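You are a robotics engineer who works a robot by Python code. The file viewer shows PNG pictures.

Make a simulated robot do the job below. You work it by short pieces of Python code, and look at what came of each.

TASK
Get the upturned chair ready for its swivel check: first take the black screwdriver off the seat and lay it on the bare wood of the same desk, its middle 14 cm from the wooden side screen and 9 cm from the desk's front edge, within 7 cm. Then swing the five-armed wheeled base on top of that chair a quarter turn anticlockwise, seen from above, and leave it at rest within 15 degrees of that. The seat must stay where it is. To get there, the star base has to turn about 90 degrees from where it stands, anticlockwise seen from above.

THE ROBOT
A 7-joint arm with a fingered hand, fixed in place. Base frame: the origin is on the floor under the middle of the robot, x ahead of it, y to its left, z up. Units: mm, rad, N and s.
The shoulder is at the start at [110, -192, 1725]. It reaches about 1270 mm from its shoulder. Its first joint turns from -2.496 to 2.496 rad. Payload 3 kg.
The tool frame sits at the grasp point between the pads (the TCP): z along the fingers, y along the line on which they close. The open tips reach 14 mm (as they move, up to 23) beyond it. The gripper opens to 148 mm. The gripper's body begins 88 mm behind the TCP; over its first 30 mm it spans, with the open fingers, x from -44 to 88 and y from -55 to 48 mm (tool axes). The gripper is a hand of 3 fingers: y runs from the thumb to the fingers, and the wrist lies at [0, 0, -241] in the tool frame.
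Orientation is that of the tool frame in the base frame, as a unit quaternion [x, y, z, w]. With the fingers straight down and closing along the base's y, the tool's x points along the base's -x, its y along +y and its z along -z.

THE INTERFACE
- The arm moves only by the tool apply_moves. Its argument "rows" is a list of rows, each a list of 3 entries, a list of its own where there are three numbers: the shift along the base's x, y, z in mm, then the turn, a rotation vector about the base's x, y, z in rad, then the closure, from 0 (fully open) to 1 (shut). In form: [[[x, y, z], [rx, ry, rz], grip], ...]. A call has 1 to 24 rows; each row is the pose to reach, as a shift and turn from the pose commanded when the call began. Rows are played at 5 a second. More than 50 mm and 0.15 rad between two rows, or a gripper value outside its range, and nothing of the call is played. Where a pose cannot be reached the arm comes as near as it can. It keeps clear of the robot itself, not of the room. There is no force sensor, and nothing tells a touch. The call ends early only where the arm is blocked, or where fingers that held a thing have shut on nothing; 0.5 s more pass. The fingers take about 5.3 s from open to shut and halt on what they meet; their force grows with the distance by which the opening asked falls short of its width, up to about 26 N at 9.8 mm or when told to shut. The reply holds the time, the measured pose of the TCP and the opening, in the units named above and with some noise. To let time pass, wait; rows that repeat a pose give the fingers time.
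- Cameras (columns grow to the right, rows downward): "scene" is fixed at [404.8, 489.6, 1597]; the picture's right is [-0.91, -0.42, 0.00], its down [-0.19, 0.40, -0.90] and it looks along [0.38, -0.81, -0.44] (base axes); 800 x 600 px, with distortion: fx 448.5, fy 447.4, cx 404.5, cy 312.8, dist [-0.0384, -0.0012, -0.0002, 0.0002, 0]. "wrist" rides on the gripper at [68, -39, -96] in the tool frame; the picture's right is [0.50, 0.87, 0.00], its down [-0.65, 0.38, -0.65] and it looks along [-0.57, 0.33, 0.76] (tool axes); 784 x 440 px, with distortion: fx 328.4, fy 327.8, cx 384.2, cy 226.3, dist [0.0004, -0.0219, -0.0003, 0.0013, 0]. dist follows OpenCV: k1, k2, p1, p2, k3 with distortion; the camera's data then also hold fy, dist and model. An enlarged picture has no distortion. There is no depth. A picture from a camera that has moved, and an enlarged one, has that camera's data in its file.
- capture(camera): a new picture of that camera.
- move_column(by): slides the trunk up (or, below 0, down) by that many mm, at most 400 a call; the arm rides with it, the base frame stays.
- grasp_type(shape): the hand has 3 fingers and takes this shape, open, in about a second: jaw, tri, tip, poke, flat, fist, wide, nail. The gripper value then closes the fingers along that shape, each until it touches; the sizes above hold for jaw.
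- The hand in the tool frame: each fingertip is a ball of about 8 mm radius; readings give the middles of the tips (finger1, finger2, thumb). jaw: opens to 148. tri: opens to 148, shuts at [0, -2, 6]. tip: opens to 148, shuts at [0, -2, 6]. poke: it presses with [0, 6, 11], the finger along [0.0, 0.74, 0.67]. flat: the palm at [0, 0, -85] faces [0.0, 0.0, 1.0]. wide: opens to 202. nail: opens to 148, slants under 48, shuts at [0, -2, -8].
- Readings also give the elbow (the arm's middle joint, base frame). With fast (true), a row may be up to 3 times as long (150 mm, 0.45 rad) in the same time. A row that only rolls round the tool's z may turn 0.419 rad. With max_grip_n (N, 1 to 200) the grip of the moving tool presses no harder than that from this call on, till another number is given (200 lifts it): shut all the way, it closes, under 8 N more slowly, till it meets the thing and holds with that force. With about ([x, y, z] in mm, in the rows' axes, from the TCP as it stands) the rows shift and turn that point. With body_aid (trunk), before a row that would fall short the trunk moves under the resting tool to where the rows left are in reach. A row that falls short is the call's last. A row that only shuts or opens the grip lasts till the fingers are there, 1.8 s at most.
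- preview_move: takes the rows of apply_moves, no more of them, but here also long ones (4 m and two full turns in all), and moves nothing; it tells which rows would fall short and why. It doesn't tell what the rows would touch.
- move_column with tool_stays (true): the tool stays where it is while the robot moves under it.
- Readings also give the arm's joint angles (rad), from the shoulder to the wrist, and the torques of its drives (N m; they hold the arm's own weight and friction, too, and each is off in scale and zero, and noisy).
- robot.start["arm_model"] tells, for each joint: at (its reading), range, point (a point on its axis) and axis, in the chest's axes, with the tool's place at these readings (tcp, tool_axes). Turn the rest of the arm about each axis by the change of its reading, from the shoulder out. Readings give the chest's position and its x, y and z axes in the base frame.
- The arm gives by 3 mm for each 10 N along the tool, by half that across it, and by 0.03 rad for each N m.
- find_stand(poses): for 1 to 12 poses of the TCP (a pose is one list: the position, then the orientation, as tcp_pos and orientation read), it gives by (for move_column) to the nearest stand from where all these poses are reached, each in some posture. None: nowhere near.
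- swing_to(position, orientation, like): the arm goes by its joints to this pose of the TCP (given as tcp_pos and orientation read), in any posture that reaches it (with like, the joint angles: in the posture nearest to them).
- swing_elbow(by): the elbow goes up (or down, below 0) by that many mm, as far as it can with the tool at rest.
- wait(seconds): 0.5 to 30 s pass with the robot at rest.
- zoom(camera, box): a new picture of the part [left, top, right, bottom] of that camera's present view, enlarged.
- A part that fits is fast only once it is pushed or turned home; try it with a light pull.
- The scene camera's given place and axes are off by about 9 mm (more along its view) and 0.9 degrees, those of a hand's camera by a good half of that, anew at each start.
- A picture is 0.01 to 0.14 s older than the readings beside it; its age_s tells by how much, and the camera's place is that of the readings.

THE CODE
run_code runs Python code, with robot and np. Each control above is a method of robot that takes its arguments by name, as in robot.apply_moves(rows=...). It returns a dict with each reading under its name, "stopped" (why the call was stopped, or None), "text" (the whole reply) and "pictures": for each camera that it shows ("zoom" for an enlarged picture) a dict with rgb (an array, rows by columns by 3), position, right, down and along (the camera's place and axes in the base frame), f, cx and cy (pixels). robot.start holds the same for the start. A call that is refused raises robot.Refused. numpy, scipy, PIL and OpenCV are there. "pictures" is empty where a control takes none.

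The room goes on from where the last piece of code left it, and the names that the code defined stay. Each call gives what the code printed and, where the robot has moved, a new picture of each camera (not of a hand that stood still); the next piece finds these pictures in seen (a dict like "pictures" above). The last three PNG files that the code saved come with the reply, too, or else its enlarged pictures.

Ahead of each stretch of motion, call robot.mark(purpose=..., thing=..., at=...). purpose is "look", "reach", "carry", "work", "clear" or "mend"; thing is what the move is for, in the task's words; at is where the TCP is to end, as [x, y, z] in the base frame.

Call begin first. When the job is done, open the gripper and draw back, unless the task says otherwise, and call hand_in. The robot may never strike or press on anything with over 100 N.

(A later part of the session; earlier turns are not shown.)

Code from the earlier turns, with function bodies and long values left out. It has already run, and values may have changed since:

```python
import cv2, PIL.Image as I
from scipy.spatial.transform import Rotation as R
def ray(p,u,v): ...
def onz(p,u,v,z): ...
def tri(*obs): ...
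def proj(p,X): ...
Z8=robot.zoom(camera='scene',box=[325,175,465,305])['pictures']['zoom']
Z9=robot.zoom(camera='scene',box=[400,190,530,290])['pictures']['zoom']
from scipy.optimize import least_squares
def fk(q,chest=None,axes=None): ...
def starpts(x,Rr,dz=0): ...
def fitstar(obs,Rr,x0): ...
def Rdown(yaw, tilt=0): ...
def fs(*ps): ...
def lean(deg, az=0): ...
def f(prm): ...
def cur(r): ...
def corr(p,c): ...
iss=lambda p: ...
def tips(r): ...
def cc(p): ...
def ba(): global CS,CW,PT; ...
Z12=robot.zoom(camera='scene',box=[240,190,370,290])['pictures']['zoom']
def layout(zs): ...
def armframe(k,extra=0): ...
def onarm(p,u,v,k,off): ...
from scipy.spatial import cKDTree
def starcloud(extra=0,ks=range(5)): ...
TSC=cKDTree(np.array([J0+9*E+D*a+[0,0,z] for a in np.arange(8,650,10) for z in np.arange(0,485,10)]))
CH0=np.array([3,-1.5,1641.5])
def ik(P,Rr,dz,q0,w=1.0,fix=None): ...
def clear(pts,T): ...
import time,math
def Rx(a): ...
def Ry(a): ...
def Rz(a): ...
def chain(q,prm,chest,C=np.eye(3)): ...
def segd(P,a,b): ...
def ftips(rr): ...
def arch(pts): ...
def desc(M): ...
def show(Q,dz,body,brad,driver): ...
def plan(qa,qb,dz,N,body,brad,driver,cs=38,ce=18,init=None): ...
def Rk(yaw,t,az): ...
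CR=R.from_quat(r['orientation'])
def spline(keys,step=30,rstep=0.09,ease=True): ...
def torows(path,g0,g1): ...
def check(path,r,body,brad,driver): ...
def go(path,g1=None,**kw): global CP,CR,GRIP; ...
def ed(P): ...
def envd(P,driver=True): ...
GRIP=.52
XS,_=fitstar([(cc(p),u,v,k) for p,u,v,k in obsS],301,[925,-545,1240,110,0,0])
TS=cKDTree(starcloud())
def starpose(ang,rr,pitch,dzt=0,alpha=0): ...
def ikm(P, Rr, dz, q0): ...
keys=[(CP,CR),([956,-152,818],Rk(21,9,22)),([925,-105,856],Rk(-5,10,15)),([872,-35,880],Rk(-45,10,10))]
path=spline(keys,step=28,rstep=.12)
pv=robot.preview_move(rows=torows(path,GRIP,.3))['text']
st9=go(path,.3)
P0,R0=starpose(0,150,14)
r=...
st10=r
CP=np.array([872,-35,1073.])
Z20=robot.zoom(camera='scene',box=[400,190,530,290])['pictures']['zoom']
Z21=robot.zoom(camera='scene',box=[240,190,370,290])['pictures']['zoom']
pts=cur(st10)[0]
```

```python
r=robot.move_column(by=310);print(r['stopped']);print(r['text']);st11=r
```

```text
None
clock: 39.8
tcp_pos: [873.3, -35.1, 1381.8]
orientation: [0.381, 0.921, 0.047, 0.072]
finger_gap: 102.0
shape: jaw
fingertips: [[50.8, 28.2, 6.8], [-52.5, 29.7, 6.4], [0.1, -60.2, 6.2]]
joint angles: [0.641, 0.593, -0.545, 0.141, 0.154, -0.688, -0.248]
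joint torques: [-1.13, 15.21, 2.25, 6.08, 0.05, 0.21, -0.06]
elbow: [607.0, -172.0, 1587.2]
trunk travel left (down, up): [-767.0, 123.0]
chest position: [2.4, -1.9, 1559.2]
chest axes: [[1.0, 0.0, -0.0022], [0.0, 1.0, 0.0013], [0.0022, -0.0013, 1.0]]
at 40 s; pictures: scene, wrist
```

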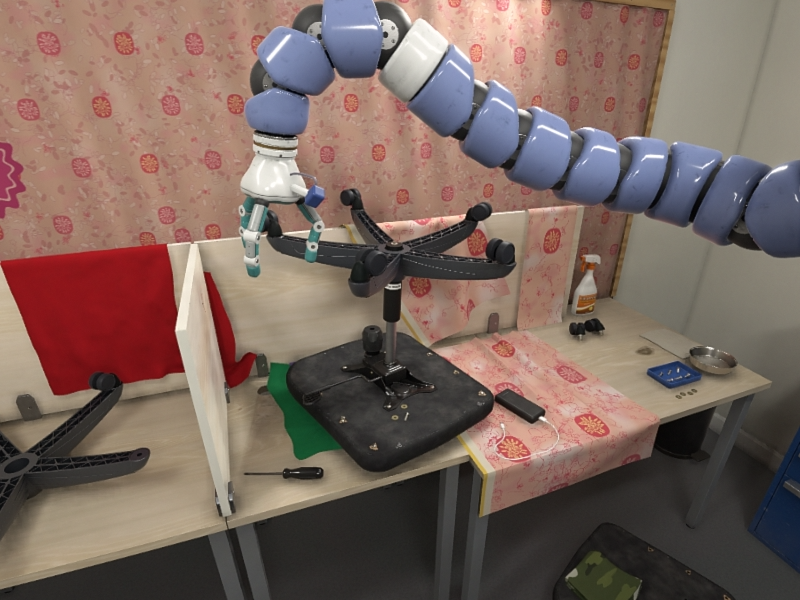

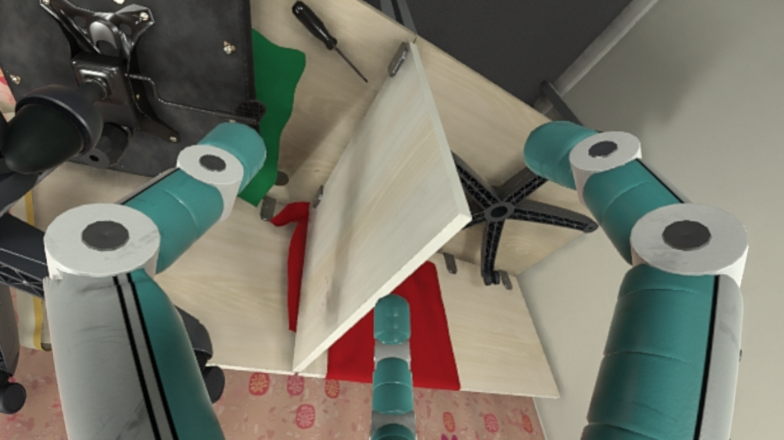

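```python
W11=seen['wrist'];CP=np.array([872,-35,1382.])
print(tri((cc(Z8),236,487),(cc(W11),56,123)),starpts(XS,301)[0],proj(cc(W11),starpts(XS,301)[0]))
def hand(rr):
    F=[]
    for a in (30,150,270):
        c=np.array([np.cos(np.radians(a)),np.sin(np.radians(a)),0])
        F+=[c*rr+[0,0,6],c*(rr*.6+35)+[0,0,-20],c*(rr*.3+48)+[0,0,-48]]
    return np.array(F+[[72,-42,-96],[92,-53,-100],[0,0,-85]])
def starfull(extra=0):
    top=np.array([[301+x,y,68] for x in range(-50,51,10) for y in range(-50,51,10) if x*x+y*y<55**2])
    return cKDTree(np.vstack([starcloud(extra)]+[armframe(k,extra).apply(top)+XS[:3] for k in range(5)]))
def check2(path,r,rr,T):
    q=np.array(r['joint angles']);dz=r['chest position'][2]-CH0[2]
    for i,(P,Rr) in enumerate(path):
        Ti=T[i] if isinstance(T,list) else T
        q,e,pts=ik(P,Rr,dz,q)
        print(q.round(2),round(e,1),P.round(),desc(Rr.as_matrix()).round(),'arm',round(clear(pts,Ti)),'hand',(Ti.query(P+Rr.apply(hand(rr)))[0]-10).round().astype(int))
TS=starfull()
P0,R0=starpose(0,150,12)
PRE=P0+R0.apply([0,0,-52])
keys=[(CP,CR),([885,-200,1384],Rk(-64,9,45)),([876,-335,1366],Rk(-76,11,82)),(PRE,R0)]
path=spline(keys,step=32,rstep=.1)
check2(path,st11,60,TS)
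print(robot.preview_move(rows=torows(path,GRIP,.3))['text'])
```

```text
(array([ 830.3, -228.3, 1275.2]), [0.1, 0.1]) [ 829.394 -229.695 1274.038] [[ 54.302 121.347]]
[ 0.66  0.59 -0.54  0.14  0.17 -0.68 -0.24] 0.0 [ 874.  -46. 1382.] [-46.  10.  12.] arm 149 hand [181 195 199 136 146 155  79  82 101 185 195 166]
[ 0.69  0.59 -0.54  0.14  0.19 -0.68 -0.22] 0.0 [ 877.  -68. 1383.] [-49.  10.  16.] arm 135 hand [161 176 181 117 129 139  60  65  87 171 182 151]
[ 0.73  0.6  -0.53  0.14  0.22 -0.68 -0.2 ] 0.0 [ 880.  -98. 1384.] [-53.   9.  21.] arm 121 hand [135 151 157  94 107 120  36  48  73 154 165 134]
[ 0.76  0.6  -0.52  0.13  0.25 -0.68 -0.18] 0.0 [ 883. -128. 1384.] [-56.   9.  28.] arm 111 hand [109 126 135  76  91 105  18  39  67 139 150 122]
[ 0.79  0.6  -0.5   0.13  0.28 -0.68 -0.16] 0.0 [ 884. -158. 1384.] [-60.   9.  35.] arm 105 hand [ 86 104 116  61  79  96  16  41  69 129 139 114]
[ 0.81  0.6  -0.49  0.12  0.31 -0.68 -0.15] 0.0 [ 885. -188. 1384.] [-63.   9.  42.] arm 104 hand [ 64  85 101  53  74  91  17  41  70 124 132 112]
[ 0.83  0.6  -0.47  0.12  0.34 -0.68 -0.14] 0.0 [ 885. -218. 1384.] [-66.   9.  50.] arm 103 hand [ 46  71  91  52  74  91  17  42  70 124 129 111]
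[ 0.84  0.61 -0.44  0.11  0.37 -0.68 -0.14] 0.0 [ 883. -251. 1381.] [-69.   9.  60.] arm 101 hand [ 33  60  84  57  79  95  16  40  67 127 131 109]
[ 0.85  0.61 -0.41  0.1   0.4  -0.68 -0.15] 0.0 [ 881. -283. 1378.] [-72.  10.  70.] arm 100 hand [ 27  54  80  71  92 105  14  41  68 126 132 108]
[ 0.84  0.61 -0.38  0.08  0.41 -0.68 -0.16] 0.0 [ 879. -312. 1372.] [-75.  11.  77.] arm 103 hand [ 24  50  76  88 108 119  32  53  76 122 130 112]
[ 0.84  0.61 -0.36  0.08  0.41 -0.68 -0.18] 0.0 [ 876. -336. 1366.] [-76.  11.  82.] arm 107 hand [ 24  47  74  90 115 132  52  69  87 116 124 117]
[ 0.85  0.6  -0.35  0.07  0.4  -0.68 -0.21] 0.0 [ 872. -356. 1350.] [-77.  11.  85.] arm 105 hand [ 26  40  65  74  99 126  70  82  95 105 110 117]
[ 0.88  0.59 -0.36  0.07  0.37 -0.67 -0.23] 0.0 [ 868. -373. 1324.] [-77.  12.  88.] arm 97 hand [ 37  35  54  47  72  99  55  83 102  87  89 114]
[ 0.91  0.58 -0.37  0.07  0.35 -0.66 -0.25] 0.0 [ 865. -384. 1300.] [-78.  12.  89.] arm 92 hand [ 33  42  50  23  48  76  40  67  89  74  73 113]
[ 0.92  0.57 -0.38  0.07  0.33 -0.66 -0.26] 0.0 [ 863. -388. 1288.] [-78.  12.  89.] arm 90 hand [ 21  43  52  12  37  64  36  61  80  70  66 106]
every row is in reach
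fingertips at the last pose, as now bent (base frame): [[879.0, -331.0, 1295.0], [903.0, -429.0, 1274.0], [803.0, -398.0, 1280.0]]
at 40 s; pictures: scene, wrist
```

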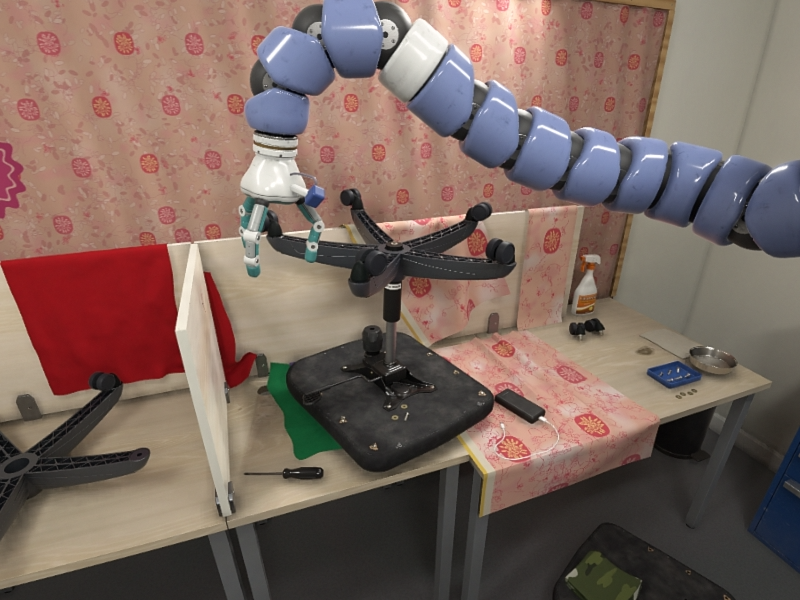

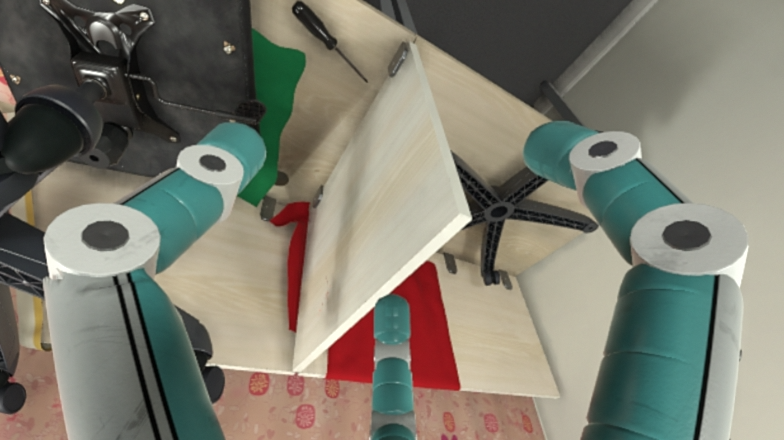

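```python
def starpose(ang,rr=150,pitch=12,dzt=0,off=9):
    A=armframe(0,ang);z=np.interp(rr,[95,135,175,215],[-27,-24,-19,-15])-14+dzt
    return A.apply([rr,-off,z])+XS[:3],A*lean(pitch,0)*Rdown(-180)
P0,R0=starpose(0)
PRE=P0+R0.apply([0,0,-50])
keys=[(CP,CR),([897,-190,1391],Rk(-64,10,35)),([888,-335,1370],Rk(-76,11,78)),(PRE,R0)]
path=spline(keys,step=32,rstep=.1)
pv=robot.preview_move(rows=torows(path,GRIP,.3))['text'];print(pv)
if pv.startswith('every'):
    robot.mark(purpose='reach',thing='five-armed wheeled base',at=[round(float(a)) for a in P0])
    st12=go(path)
    Z22=robot.zoom(camera='scene',box=[325,175,465,305])['pictures']['zoom']
```

```text
every row is in reach
fingertips at the last pose, as now bent (base frame): [[888.0, -329.0, 1295.0], [911.0, -427.0, 1274.0], [812.0, -396.0, 1281.0]]
clock: 43.7
tcp_pos: [870.2, -385.3, 1288.7]
orientation: [0.622, 0.776, 0.083, -0.064]
finger_gap: 102.0
shape: jaw
fingertips: [[50.8, 28.2, 6.8], [-52.5, 29.7, 6.4], [0.1, -60.2, 6.2]]
joint angles: [0.897, 0.574, -0.368, 0.072, 0.337, -0.66, -0.255]
joint torques: [-0.55, 20.7, 0.94, 6.39, 0.68, -0.09, -0.02]
elbow: [604.9, -431.0, 1554.9]
joints allow a turn about the tool's z of: [3.316, -2.618]
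trunk travel left (down, up): [-762.0, 128.0]
chest position: [4.1, -3.4, 1559.2]
chest axes: [[1.0, -0.0001, -0.0022], [0.0001, 1.0, 0.0023], [0.0022, -0.0023, 1.0]]
stopped None cmd [ 871.5 -385.6 1288.5] err [-1.3  0.3  0.2] [ 0.003 -0.002  0.002] star 89
at 44 s; pictures: scene, wrist, 101_zoom.png
```

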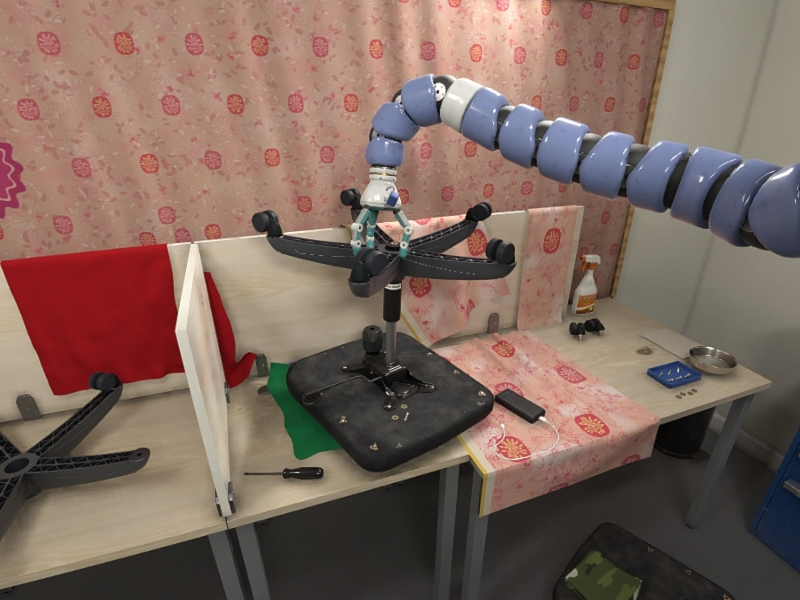

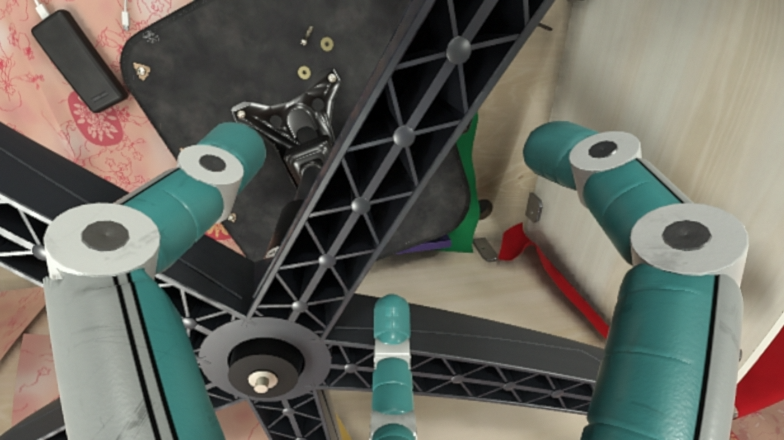

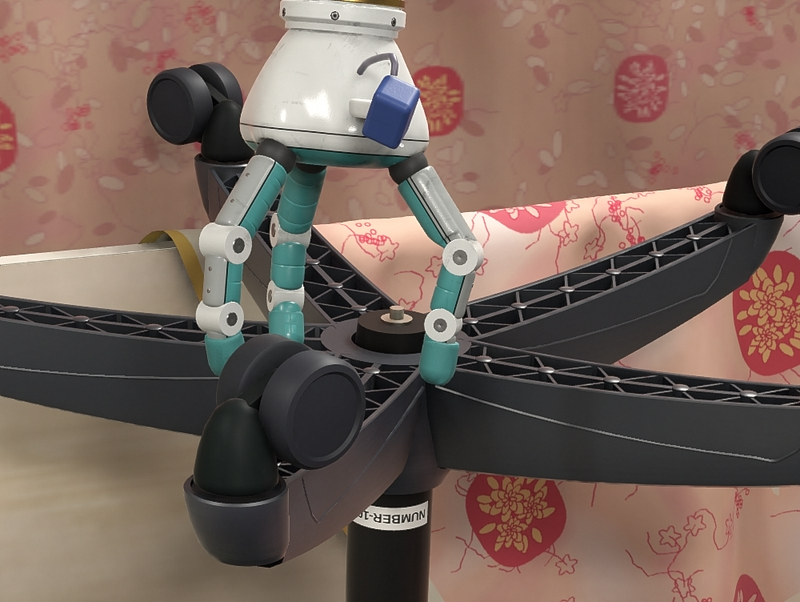

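```python
W12=seen['wrist']
A0=armframe(0)
def loc(P): return A0.inv().apply(P-XS[:3]).round(1)
hub,res=tri((cc(Z22),397,309),(cc(W12),261,388));print('pin',hub,res,loc(hub))
hub,res=tri((cc(Z22),397,319),(cc(W12),263,380));print('washer',hub,res,loc(hub))
def onstar(p,u,v,z):
    o,d=ray(cc(p),u,v);o=A0.inv().apply(o-XS[:3]);d=A0.inv().apply(d);return (o+d*(z-o[2])/d[2]).round(1)
for u,v,z in [(459,50,-15),(403,136,-19),(360,205,-24),(326,260,-27),(299,305,-29)]: print('boss',onstar(W12,u,v,z))
for u,v,z in [(352,140,-20),(440,172,-20),(300,228,-25),(375,262,-25)]: print('edge',onstar(W12,u,v,z))
def arc(a0,a1,n):
    w=np.ones(n);w[:3]=[.25,.5,.8];w[-5:]=[.85,.65,.45,.28,.12]
    return a0+np.cumsum(w)/w.sum()*(a1-a0)
angs=arc(0,90,22)
path=[starpose(0)]+[starpose(a) for a in angs]
check2(path[::2],st12,35,[starfull(a) for a in np.r_[0,angs][::2]])
print(robot.preview_move(rows=torows(path,GRIP,.3))['text'])
```

```text
pin [ 899.1 -534.6 1261.3] [0.5, 0.5] [-11.6  -3.4 -15.4]
washer [ 899.5 -535.  1255.3] [0.4, 0.4] [-12.1  -3.4 -21.4]
boss [207.2  -2.7 -15. ]
boss [169.   -1.8 -19. ]
boss [129.3  -1.8 -24. ]
boss [ 90.   -1.4 -27. ]
boss [ 51.7  -1.2 -29. ]
edge [157.   16.6 -20. ]
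edge [162.7 -26.  -20. ]
edge [103.8  19.  -25. ]
edge [101.5 -25.5 -25. ]
[ 0.9   0.55 -0.38  0.07  0.27 -0.64 -0.26] 0.0 [ 872. -375. 1240.] [-78.  12.  89.] arm 49 hand [-3  7 28 -6  5 19 -6 15 30 37 26 57]
[ 0.94  0.55 -0.4   0.07  0.27 -0.64 -0.32] 0.0 [ 862. -377. 1239.] [-74.  12.  93.] arm 49 hand [-3  7 28 -6  5 19 -6 15 30 37 26 57]
[ 1.02  0.55 -0.45  0.07  0.26 -0.65 -0.46] 0.0 [ 839. -384. 1238.] [-65.  11. 102.] arm 49 hand [-3  7 28 -6  5 19 -6 15 30 37 26 57]
[ 1.09  0.55 -0.49  0.07  0.25 -0.66 -0.63] 0.0 [ 816. -396. 1237.] [-55.  11. 113.] arm 49 hand [-3  7 28 -6  5 19 -6 15 30 37 26 57]
[ 1.16  0.55 -0.53  0.07  0.24 -0.67 -0.81] 0.0 [ 795. -412. 1236.] [-45.  10. 124.] arm 49 hand [-3  7 28 -6  5 19 -6 15 30 37 26 57]
[ 1.22  0.56 -0.55  0.07  0.22 -0.68 -1.  ] 0.0 [ 777. -431. 1235.] [-35.  10. 136.] arm 49 hand [-3  7 28 -6  5 19 -6 15 30 37 26 57]
[ 1.26  0.56 -0.57  0.07  0.2  -0.68 -1.2 ] 0.0 [ 762. -453. 1234.] [-25.  10. 148.] arm 49 hand [-3  7 28 -6  5 19 -6 15 30 37 26 57]
[ 1.28  0.57 -0.57  0.06  0.17 -0.68 -1.4 ] 0.0 [ 752. -477. 1234.] [-15.   9. 161.] arm 49 hand [-3  7 28 -6  5 19 -6 15 30 37 26 57]
[ 1.29  0.57 -0.57  0.06  0.14 -0.68 -1.61] 0.0 [ 746. -503. 1233.] [ -5.   9. 173.] arm 49 hand [-3  7 28 -6  5 19 -6 15 30 37 26 57]
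[ 1.29  0.57 -0.56  0.05  0.1  -0.67 -1.81] 0.0 [ 744. -527. 1233.] [   5.    9. -175.] arm 49 hand [-3  7 28 -6  5 19 -6 15 30 37 26 57]
[ 1.28  0.58 -0.55  0.05  0.08 -0.67 -1.92] 0.0 [ 745. -541. 1233.] [  10.    9. -168.] arm 49 hand [-3  7 28 -6  5 19 -6 15 30 37 26 57]
[ 1.28  0.58 -0.54  0.05  0.07 -0.66 -1.97] 0.0 [ 746. -547. 1233.] [  12.    9. -165.] arm 49 hand [-3  7 28 -6  5 19 -6 15 30 37 26 57]
every row is in reach
fingertips at the last pose, as now bent (base frame): [[689.0, -528.0, 1236.0], [788.0, -506.0, 1219.0], [757.0, -605.0, 1229.0]]
at 44 s; pictures: scene, wrist
```

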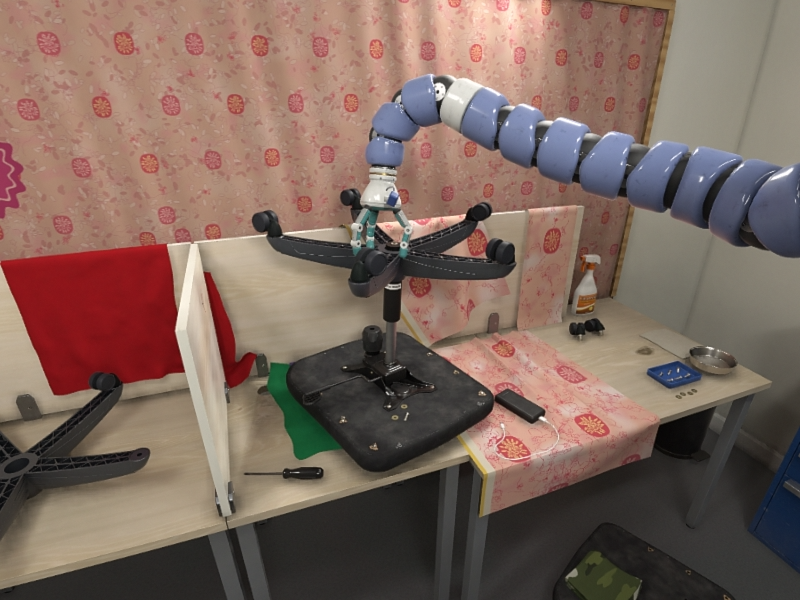

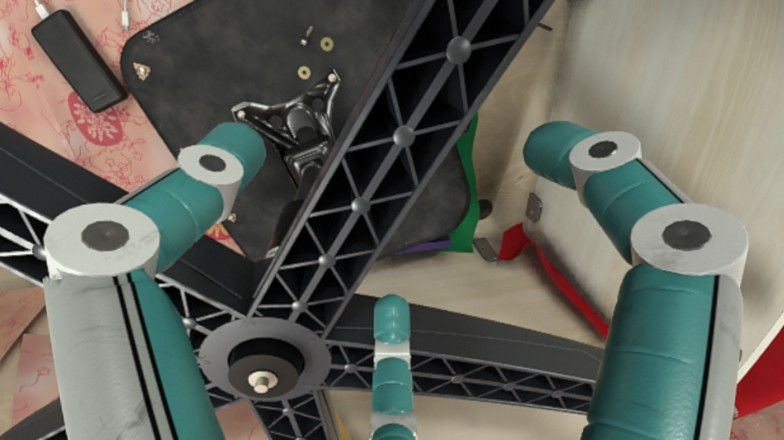

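```python
XS0=XS.copy()
XS=XS0+np.array([3.5,-4.4,-1,0,0,0])
P0,R0=starpose(0,rr=152,off=10)
robot.mark(purpose='reach',thing='five-armed wheeled base',at=[round(float(a)) for a in P0])
path=spline([(CP,CR),(P0+R0.apply([0,0,-30]),R0),(P0,R0)],step=16)
r=go(path)
st13=go([(CP,CR)],.60,max_grip_n=12)
Z23=robot.zoom(camera='scene',box=[325,175,465,305])['pictures']['zoom']
```

```text
clock: 45.5
tcp_pos: [876.0, -377.0, 1240.4]
orientation: [0.622, 0.776, 0.084, -0.064]
finger_gap: 102.0
shape: jaw
fingertips: [[50.8, 28.2, 6.8], [-52.5, 29.7, 6.4], [0.1, -60.2, 6.2]]
joint angles: [0.916, 0.564, -0.394, 0.049, 0.305, -0.62, -0.267]
joint torques: [-0.27, 20.72, 0.42, 6.64, 0.66, -0.14, -0.09]
elbow: [608.4, -420.6, 1526.8]
joints allow a turn about the tool's z of: [3.316, -2.618]
trunk travel left (down, up): [-762.0, 128.0]
chest position: [3.9, -2.6, 1559.5]
chest axes: [[1.0, 0.0, -0.0021], [0.0, 1.0, 0.0023], [0.0021, -0.0023, 1.0]]
stopped None cmd [ 875.6 -377.6 1238.9] err [0.4 0.6 1.5] [ 0.005 -0.004  0.002] star 52
clock: 47.4
tcp_pos: [876.0, -376.9, 1240.8]
orientation: [0.622, 0.776, 0.083, -0.064]
finger_gap: 60.0
shape: jaw
fingertips: [[35.2, 20.6, 6.4], [-35.0, 20.0, 5.5], [0.0, -38.1, 6.2]]
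joint angles: [0.916, 0.564, -0.394, 0.049, 0.305, -0.62, -0.267]
joint torques: [-0.74, 20.53, 1.18, 5.86, 0.61, -0.24, -0.08]
elbow: [608.4, -420.6, 1526.8]
joints allow a turn about the tool's z of: [3.316, -2.618]
trunk travel left (down, up): [-762.0, 128.0]
chest position: [4.0, -2.5, 1559.5]
chest axes: [[1.0, 0.0, -0.0022], [0.0, 1.0, 0.0022], [0.0022, -0.0022, 1.0]]
stopped None cmd [ 875.6 -377.6 1238.9] err [0.4 0.7 1.9] [ 0.003 -0.002  0.002] star 52
at 47 s; pictures: scene, wrist, 107_zoom.png
```

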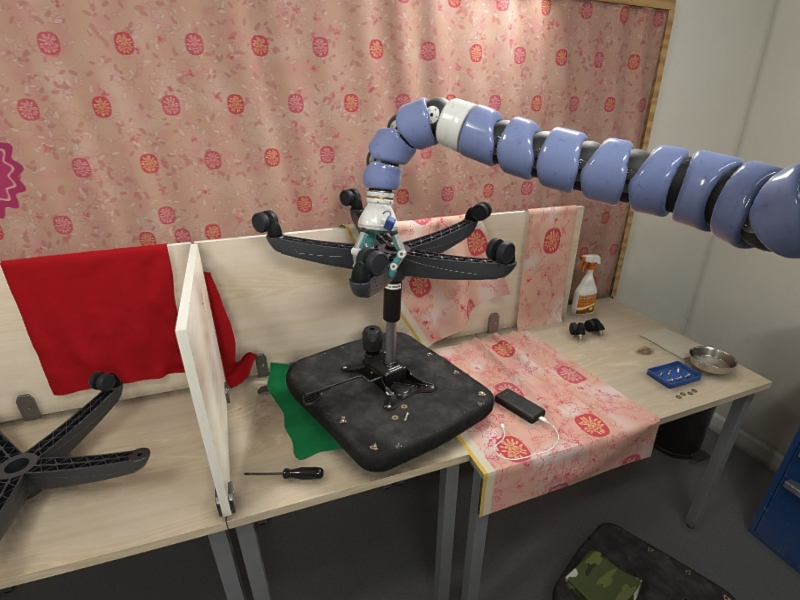

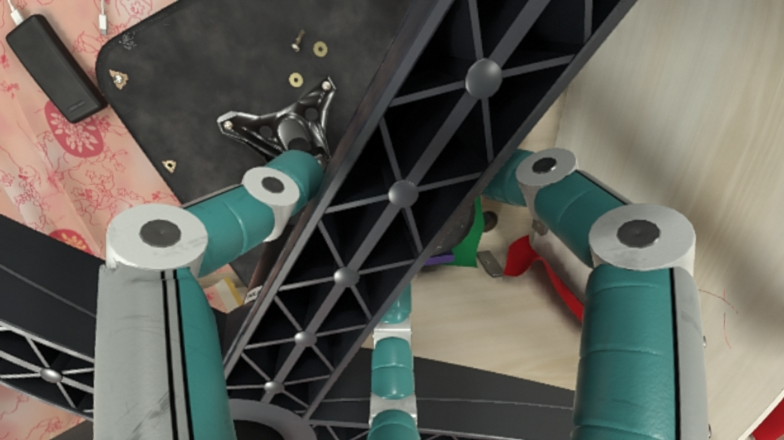

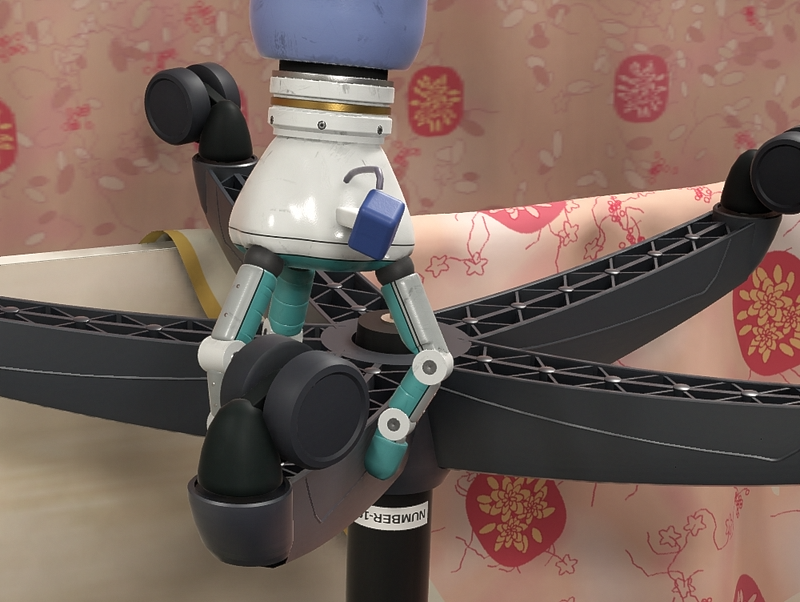

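```python
angs=arc(0,90,24)
path=[starpose(a,rr=152,off=10) for a in angs]
pv=robot.preview_move(rows=torows(path,GRIP,GRIP))['text'];print(pv)
if pv.startswith('every'):
    robot.mark(purpose='work',thing='five-armed wheeled base',at=[round(float(a)) for a in path[-1][0]])
    st14=go(path)
    Z24=robot.zoom(camera='scene',box=[240,160,540,385])['pictures']['zoom']
    Z25=robot.zoom(camera='scene',box=[270,310,510,490])['pictures']['zoom']
```

```text
every row is in reach
fingertips at the last pose, as now bent (base frame): [[707.0, -538.0, 1233.0], [775.0, -523.0, 1222.0], [754.0, -587.0, 1228.0]]
clock: 52.9
tcp_pos: [745.7, -548.7, 1232.8]
orientation: [-0.106, 0.991, -0.013, -0.082]
finger_gap: 58.1
shape: jaw
fingertips: [[34.1, 19.7, 5.4], [-33.0, 18.6, 5.8], [0.7, -36.7, 5.6]]
joint angles: [1.29, 0.6, -0.55, 0.026, 0.136, -0.642, -1.958]
joint torques: [-0.56, 15.85, 1.68, 7.48, -0.21, 1.9, -0.12]
elbow: [531.1, -486.7, 1547.4]
joints allow a turn about the tool's z of: [4.887, -1.047]
trunk travel left (down, up): [-762.0, 128.0]
chest position: [1.5, -4.2, 1560.4]
chest axes: [[1.0, 0.0001, -0.0015], [-0.0001, 1.0, 0.0024], [0.0015, -0.0024, 1.0]]
stopped None cmd [ 747.3 -550.5 1232.5] err [-1.6  1.8  0.3] [-0.001  0.003  0.002] star 49
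at 53 s; pictures: scene, wrist, 111_zoom.png, 112_zoom.png
```

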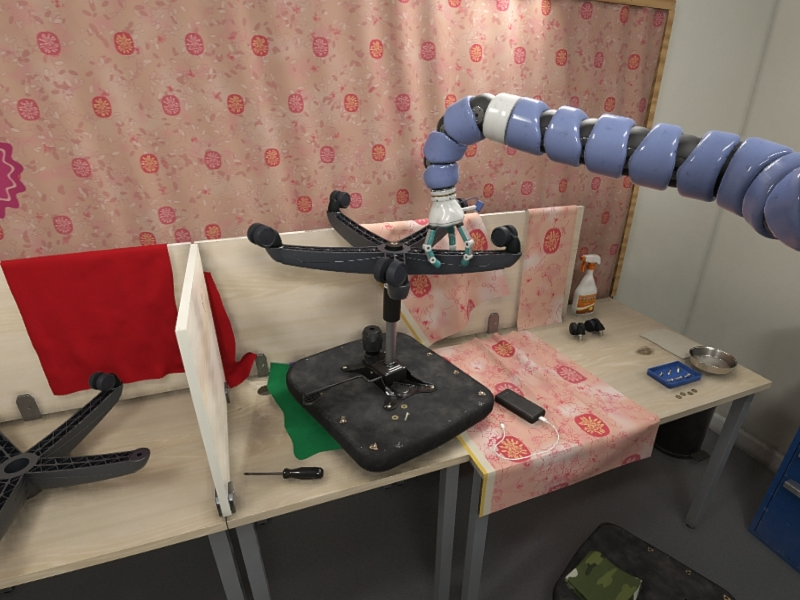

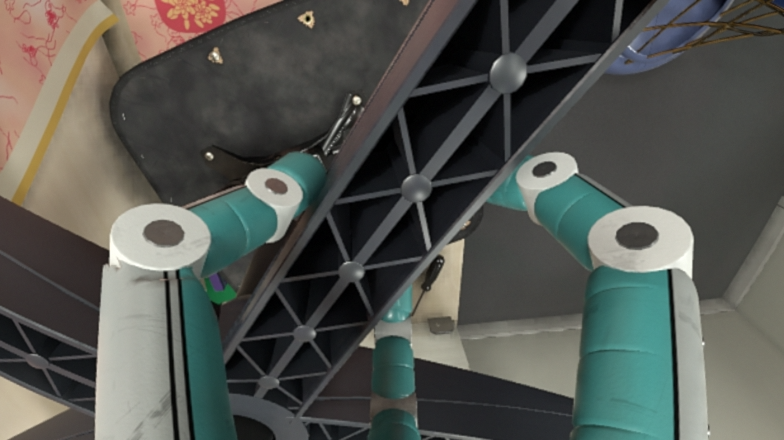

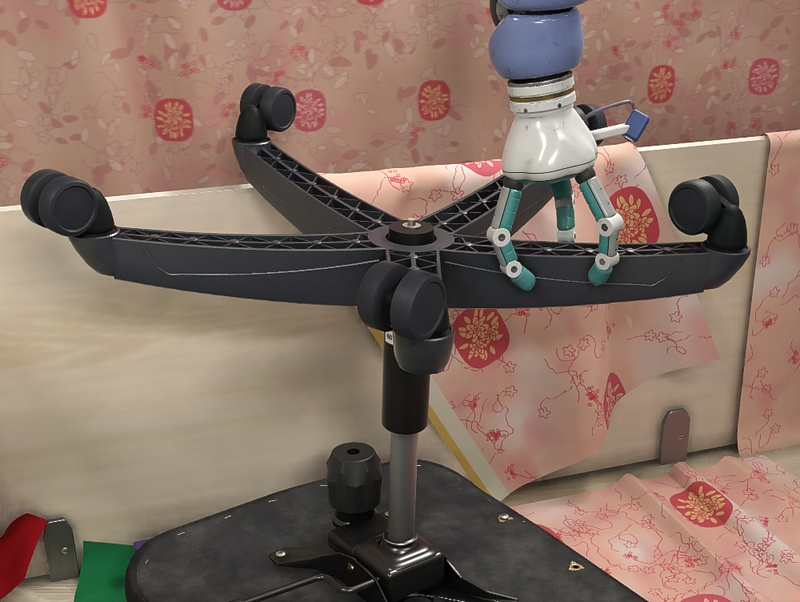

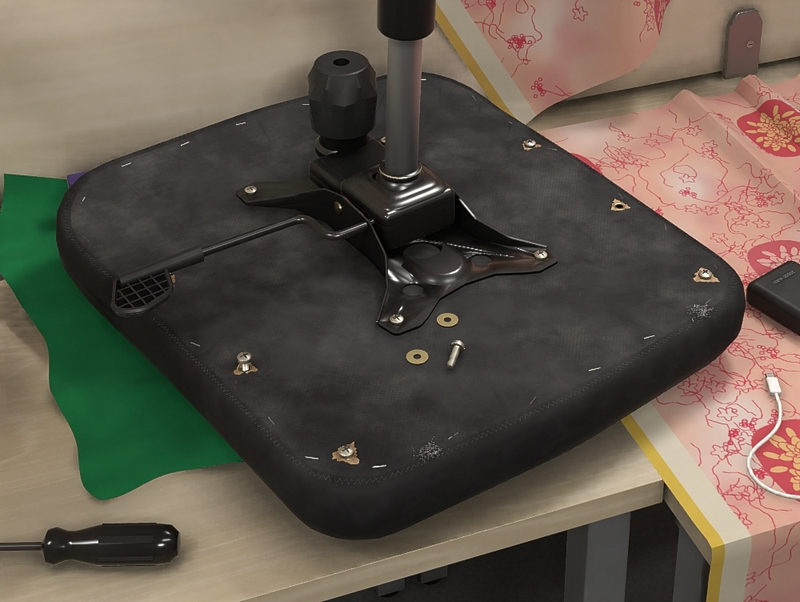

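```python
def phase(obs):
    out=[]
    for p,u,v,k in obs:
        A=R.from_rotvec([XS0[4],XS0[5],0]).inv();o,d=ray(cc(p),u,v);o=A.apply(o-XS0[:3]);d=A.apply(d)
        def f(a): 
            x=XS0.copy();x[3]+=a[0];return proj(cc(p),starpts(x,301)[k])[0]-[u,v]
        out.append(round(float(least_squares(f,[88.]).x[0]),1))
    return out
print(phase([(Z24,728,250,0),(Z24,422,336,4),(Z24,94,232,3),(Z24,251,141,2)]))
keys=[(CP,CR),(CP+CR.apply([0,0,-50]),CR),([795,-528,1350],Rk(8,1,-20)),([845,-490,1415],Rk(0,13,-20))]
path=spline(keys,step=26,rstep=.09)
TS=starfull(89)
check2(path,st14,60,TS)
print(robot.preview_move(rows=torows(path,.3,0))['text'])
```

```text
[85.9, 86.3, 87.9, 87.3]
[ 1.26  0.6  -0.53  0.03  0.14 -0.65 -1.97] 0.0 [ 748. -550. 1241.] [  12.    9. -165.] arm 57 hand [ 6 16 37  6 11 27 21 33 43 39 30 65]
[ 1.25  0.61 -0.52  0.03  0.16 -0.65 -1.97] 0.0 [ 750. -550. 1260.] [  12.    9. -165.] arm 74 hand [ 7 30 46  6 21 44 21 41 57 49 44 83]
[ 1.21  0.62 -0.49  0.03  0.18 -0.67 -1.98] 0.0 [ 755. -548. 1282.] [  12.    9. -165.] arm 88 hand [ 24  43  51  16  40  66  30  56  77  67  65 107]
[ 1.2   0.63 -0.48  0.04  0.21 -0.67 -1.97] 0.0 [ 764. -545. 1304.] [  12.    8. -166.] arm 105 hand [ 44  53  64  37  63  90  46  74  97  85  83 125]
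[ 1.21  0.63 -0.48  0.05  0.26 -0.67 -1.93] 0.0 [ 777. -538. 1324.] [  10.    4. -166.] arm 122 hand [ 63  68  82  61  84 113  63  91 116 101  98 142]
[ 1.23  0.64 -0.49  0.06  0.3  -0.66 -1.88] 0.0 [ 790. -531. 1343.] [   9.    0. -119.] arm 141 hand [ 81  87 101  82 107 135  81 109 135 117 111 161]
[ 1.24  0.64 -0.49  0.07  0.33 -0.65 -1.82] 0.0 [ 803. -523. 1362.] [ 7.  3. -9.] arm 160 hand [ 98 107 122 102 128 156 100 127 154 133 126 180]
[ 1.24  0.65 -0.5   0.08  0.34 -0.65 -1.76] 0.0 [ 816. -514. 1380.] [  5.   6. -11.] arm 179 hand [116 129 143 121 148 175 119 145 172 149 141 200]
[ 1.24  0.65 -0.51  0.09  0.33 -0.64 -1.7 ] 0.0 [ 830. -503. 1397.] [  3.   9. -15.] arm 199 hand [133 151 166 140 166 193 138 164 191 166 157 220]
[ 1.24  0.65 -0.52  0.1   0.31 -0.64 -1.64] 0.0 [ 840. -494. 1409.] [  1.  12. -19.] arm 203 hand [137 146 162 153 180 206 152 178 205 180 169 224]
[ 1.24  0.65 -0.53  0.1   0.3  -0.64 -1.61] 0.0 [ 845. -490. 1415.] [  0.  13. -20.] arm 204 hand [139 144 161 160 186 211 159 184 211 186 175 225]
every row is in reach
fingertips at the last pose, as now bent (base frame): [[812.0, -469.0, 1401.0], [878.0, -470.0, 1415.0], [845.0, -526.0, 1413.0]]
at 53 s; pictures: scene, wrist
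```

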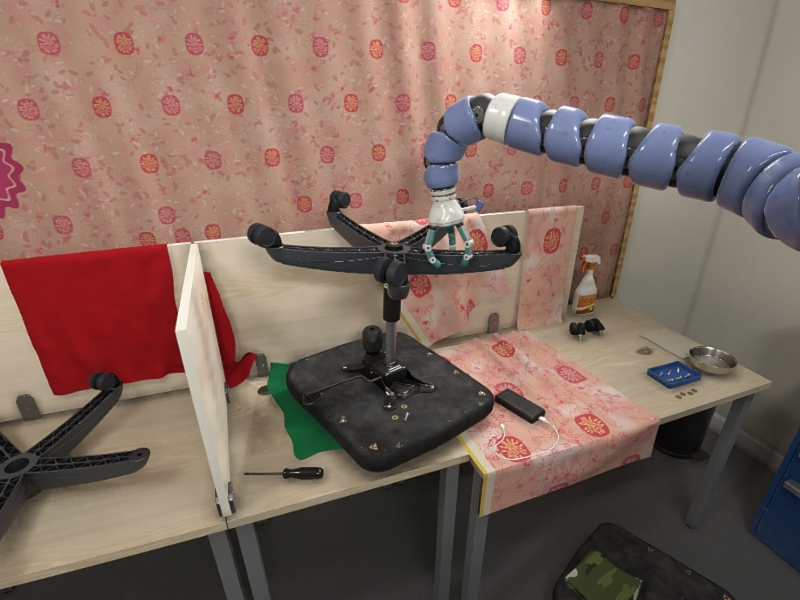

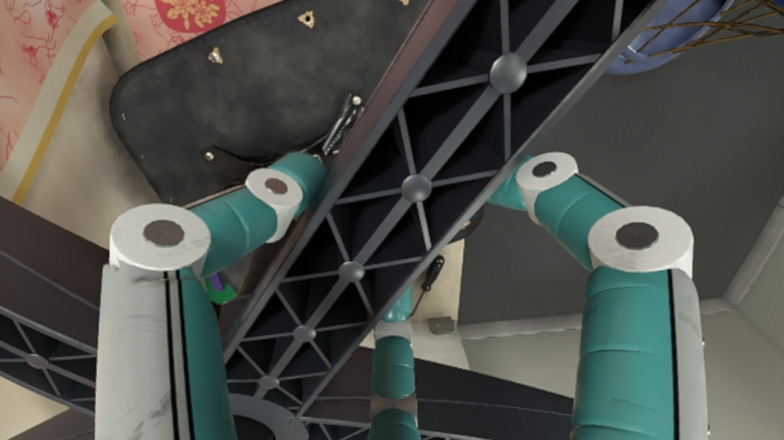

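```python
robot.mark(purpose='clear',thing='five-armed wheeled base',at=[845,-490,1415])
r=go([(CP,CR)],.27)
st15=go(path,0.0)
Z26=robot.zoom(camera='scene',box=[240,160,540,385])['pictures']['zoom']
time.sleep(2.5)
Z27=robot.zoom(camera='scene',box=[240,160,540,385])['pictures']['zoom']
Z28=robot.zoom(camera='scene',box=[150,330,450,555])['pictures']['zoom']
```

```text
clock: 54.3
tcp_pos: [745.5, -549.2, 1233.5]
orientation: [-0.106, 0.991, -0.012, -0.081]
finger_gap: 104.4
shape: jaw
fingertips: [[53.3, 31.4, 5.9], [-54.1, 30.8, 6.1], [-0.5, -62.2, 6.2]]
joint angles: [1.29, 0.6, -0.55, 0.026, 0.136, -0.642, -1.96]
joint torques: [-0.28, 16.42, 2.72, 6.3, -0.02, -0.19, -0.04]
elbow: [532.1, -485.1, 1545.8]
joints allow a turn about the tool's z of: [4.887, -1.047]
trunk travel left (down, up): [-762.0, 128.0]
chest position: [2.0, -4.5, 1560.4]
chest axes: [[1.0, 0.0, -0.0018], [0.0, 1.0, 0.0026], [0.0018, -0.0026, 1.0]]
stopped None cmd [ 747.3 -550.5 1232.5] err [-1.8  1.3  1. ] [0.001 0.001 0.002] star 49
clock: 57.0
tcp_pos: [844.6, -490.1, 1415.1]
orientation: [-0.002, 0.994, -0.041, 0.104]
finger_gap: 146.6
shape: jaw
fingertips: [[71.1, 40.5, 5.9], [-70.6, 41.9, 5.9], [-0.1, -81.7, 6.7]]
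joint angles: [1.222, 0.625, -0.522, 0.133, 0.241, -0.672, -1.614]
joint torques: [0.16, 15.45, 3.22, 5.28, -0.16, -0.04, -0.05]
elbow: [531.7, -455.1, 1613.4]
joints allow a turn about the tool's z of: [4.538, -1.396]
trunk travel left (down, up): [-762.0, 128.0]
chest position: [2.6, -4.1, 1551.7]
chest axes: [[1.0, 0.0, -0.0018], [0.0, 1.0, 0.0024], [0.0018, -0.0024, 1.0]]
stopped None cmd [ 845. -490. 1415.] err [-0.4 -0.1  0.1] [-0.005  0.005  0.003] star 203
at 57 s; pictures: scene, wrist, 118_zoom.png, 119_zoom.png, 120_zoom.png
```

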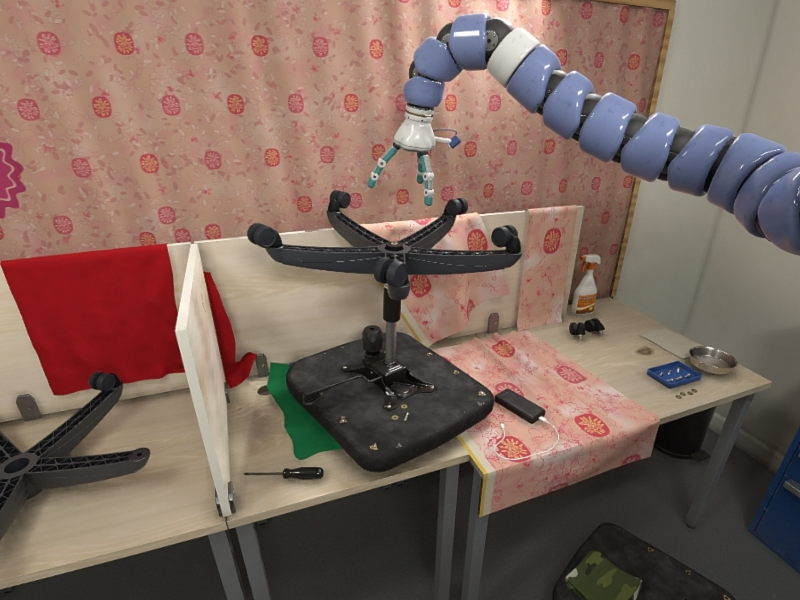

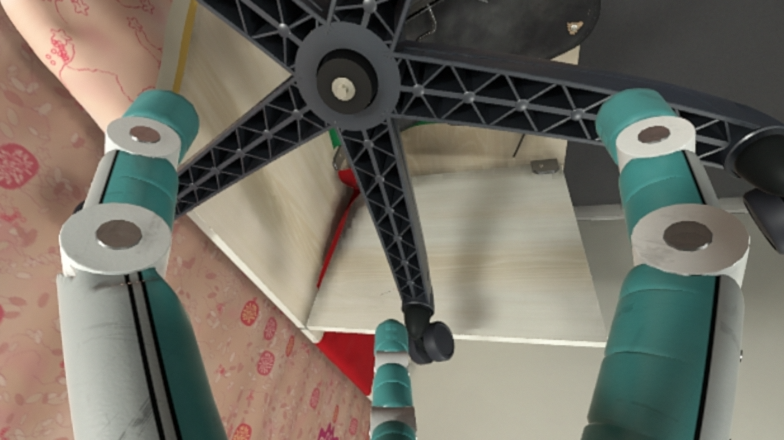

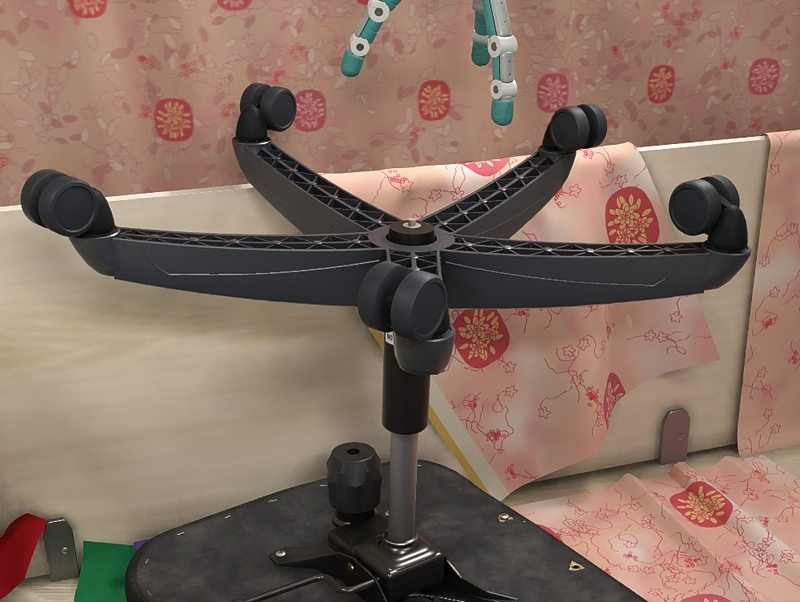

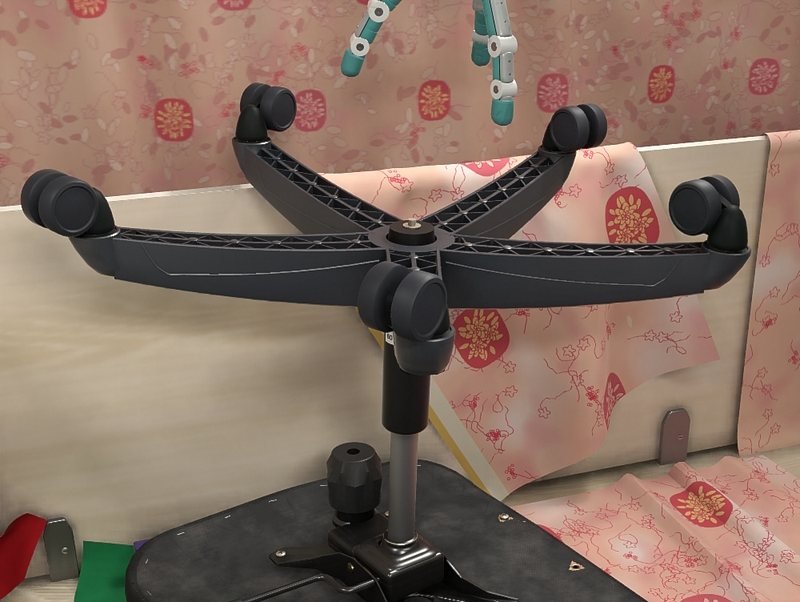

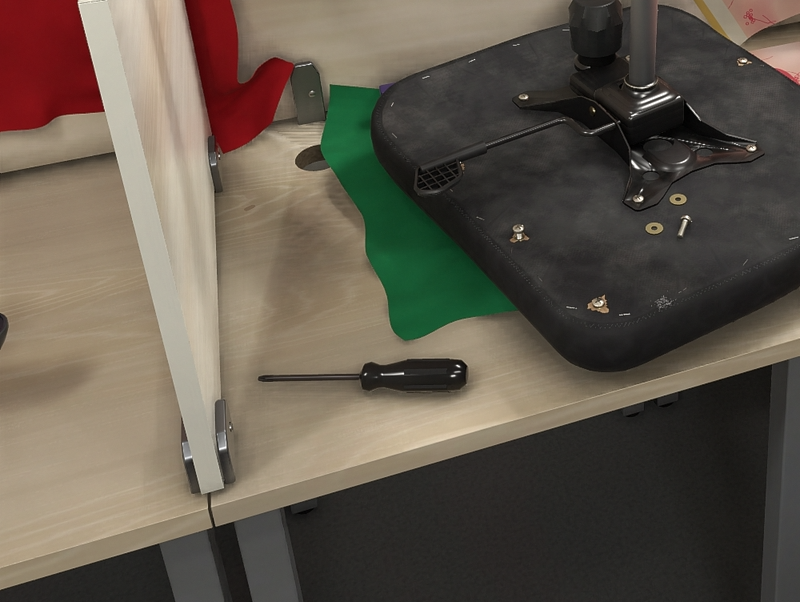

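```python
print(phase([(Z27,728,250,0),(Z27,557,151,1),(Z27,251,141,2),(Z27,94,232,3),(Z27,424,336,4)]))
a=onz(cc(Z28),258,378,764);b=onz(cc(Z28),468,374,764);print('screwdriver middle',ed((a+b)/2))
```

```text
[85.9, 87.6, 87.3, 87.9, 86.6]
screwdriver middle [130.  89.]
at 57 s; pictures: none, as the robot has not moved
```

Request:
hand_in()

```text
Handed in.
```

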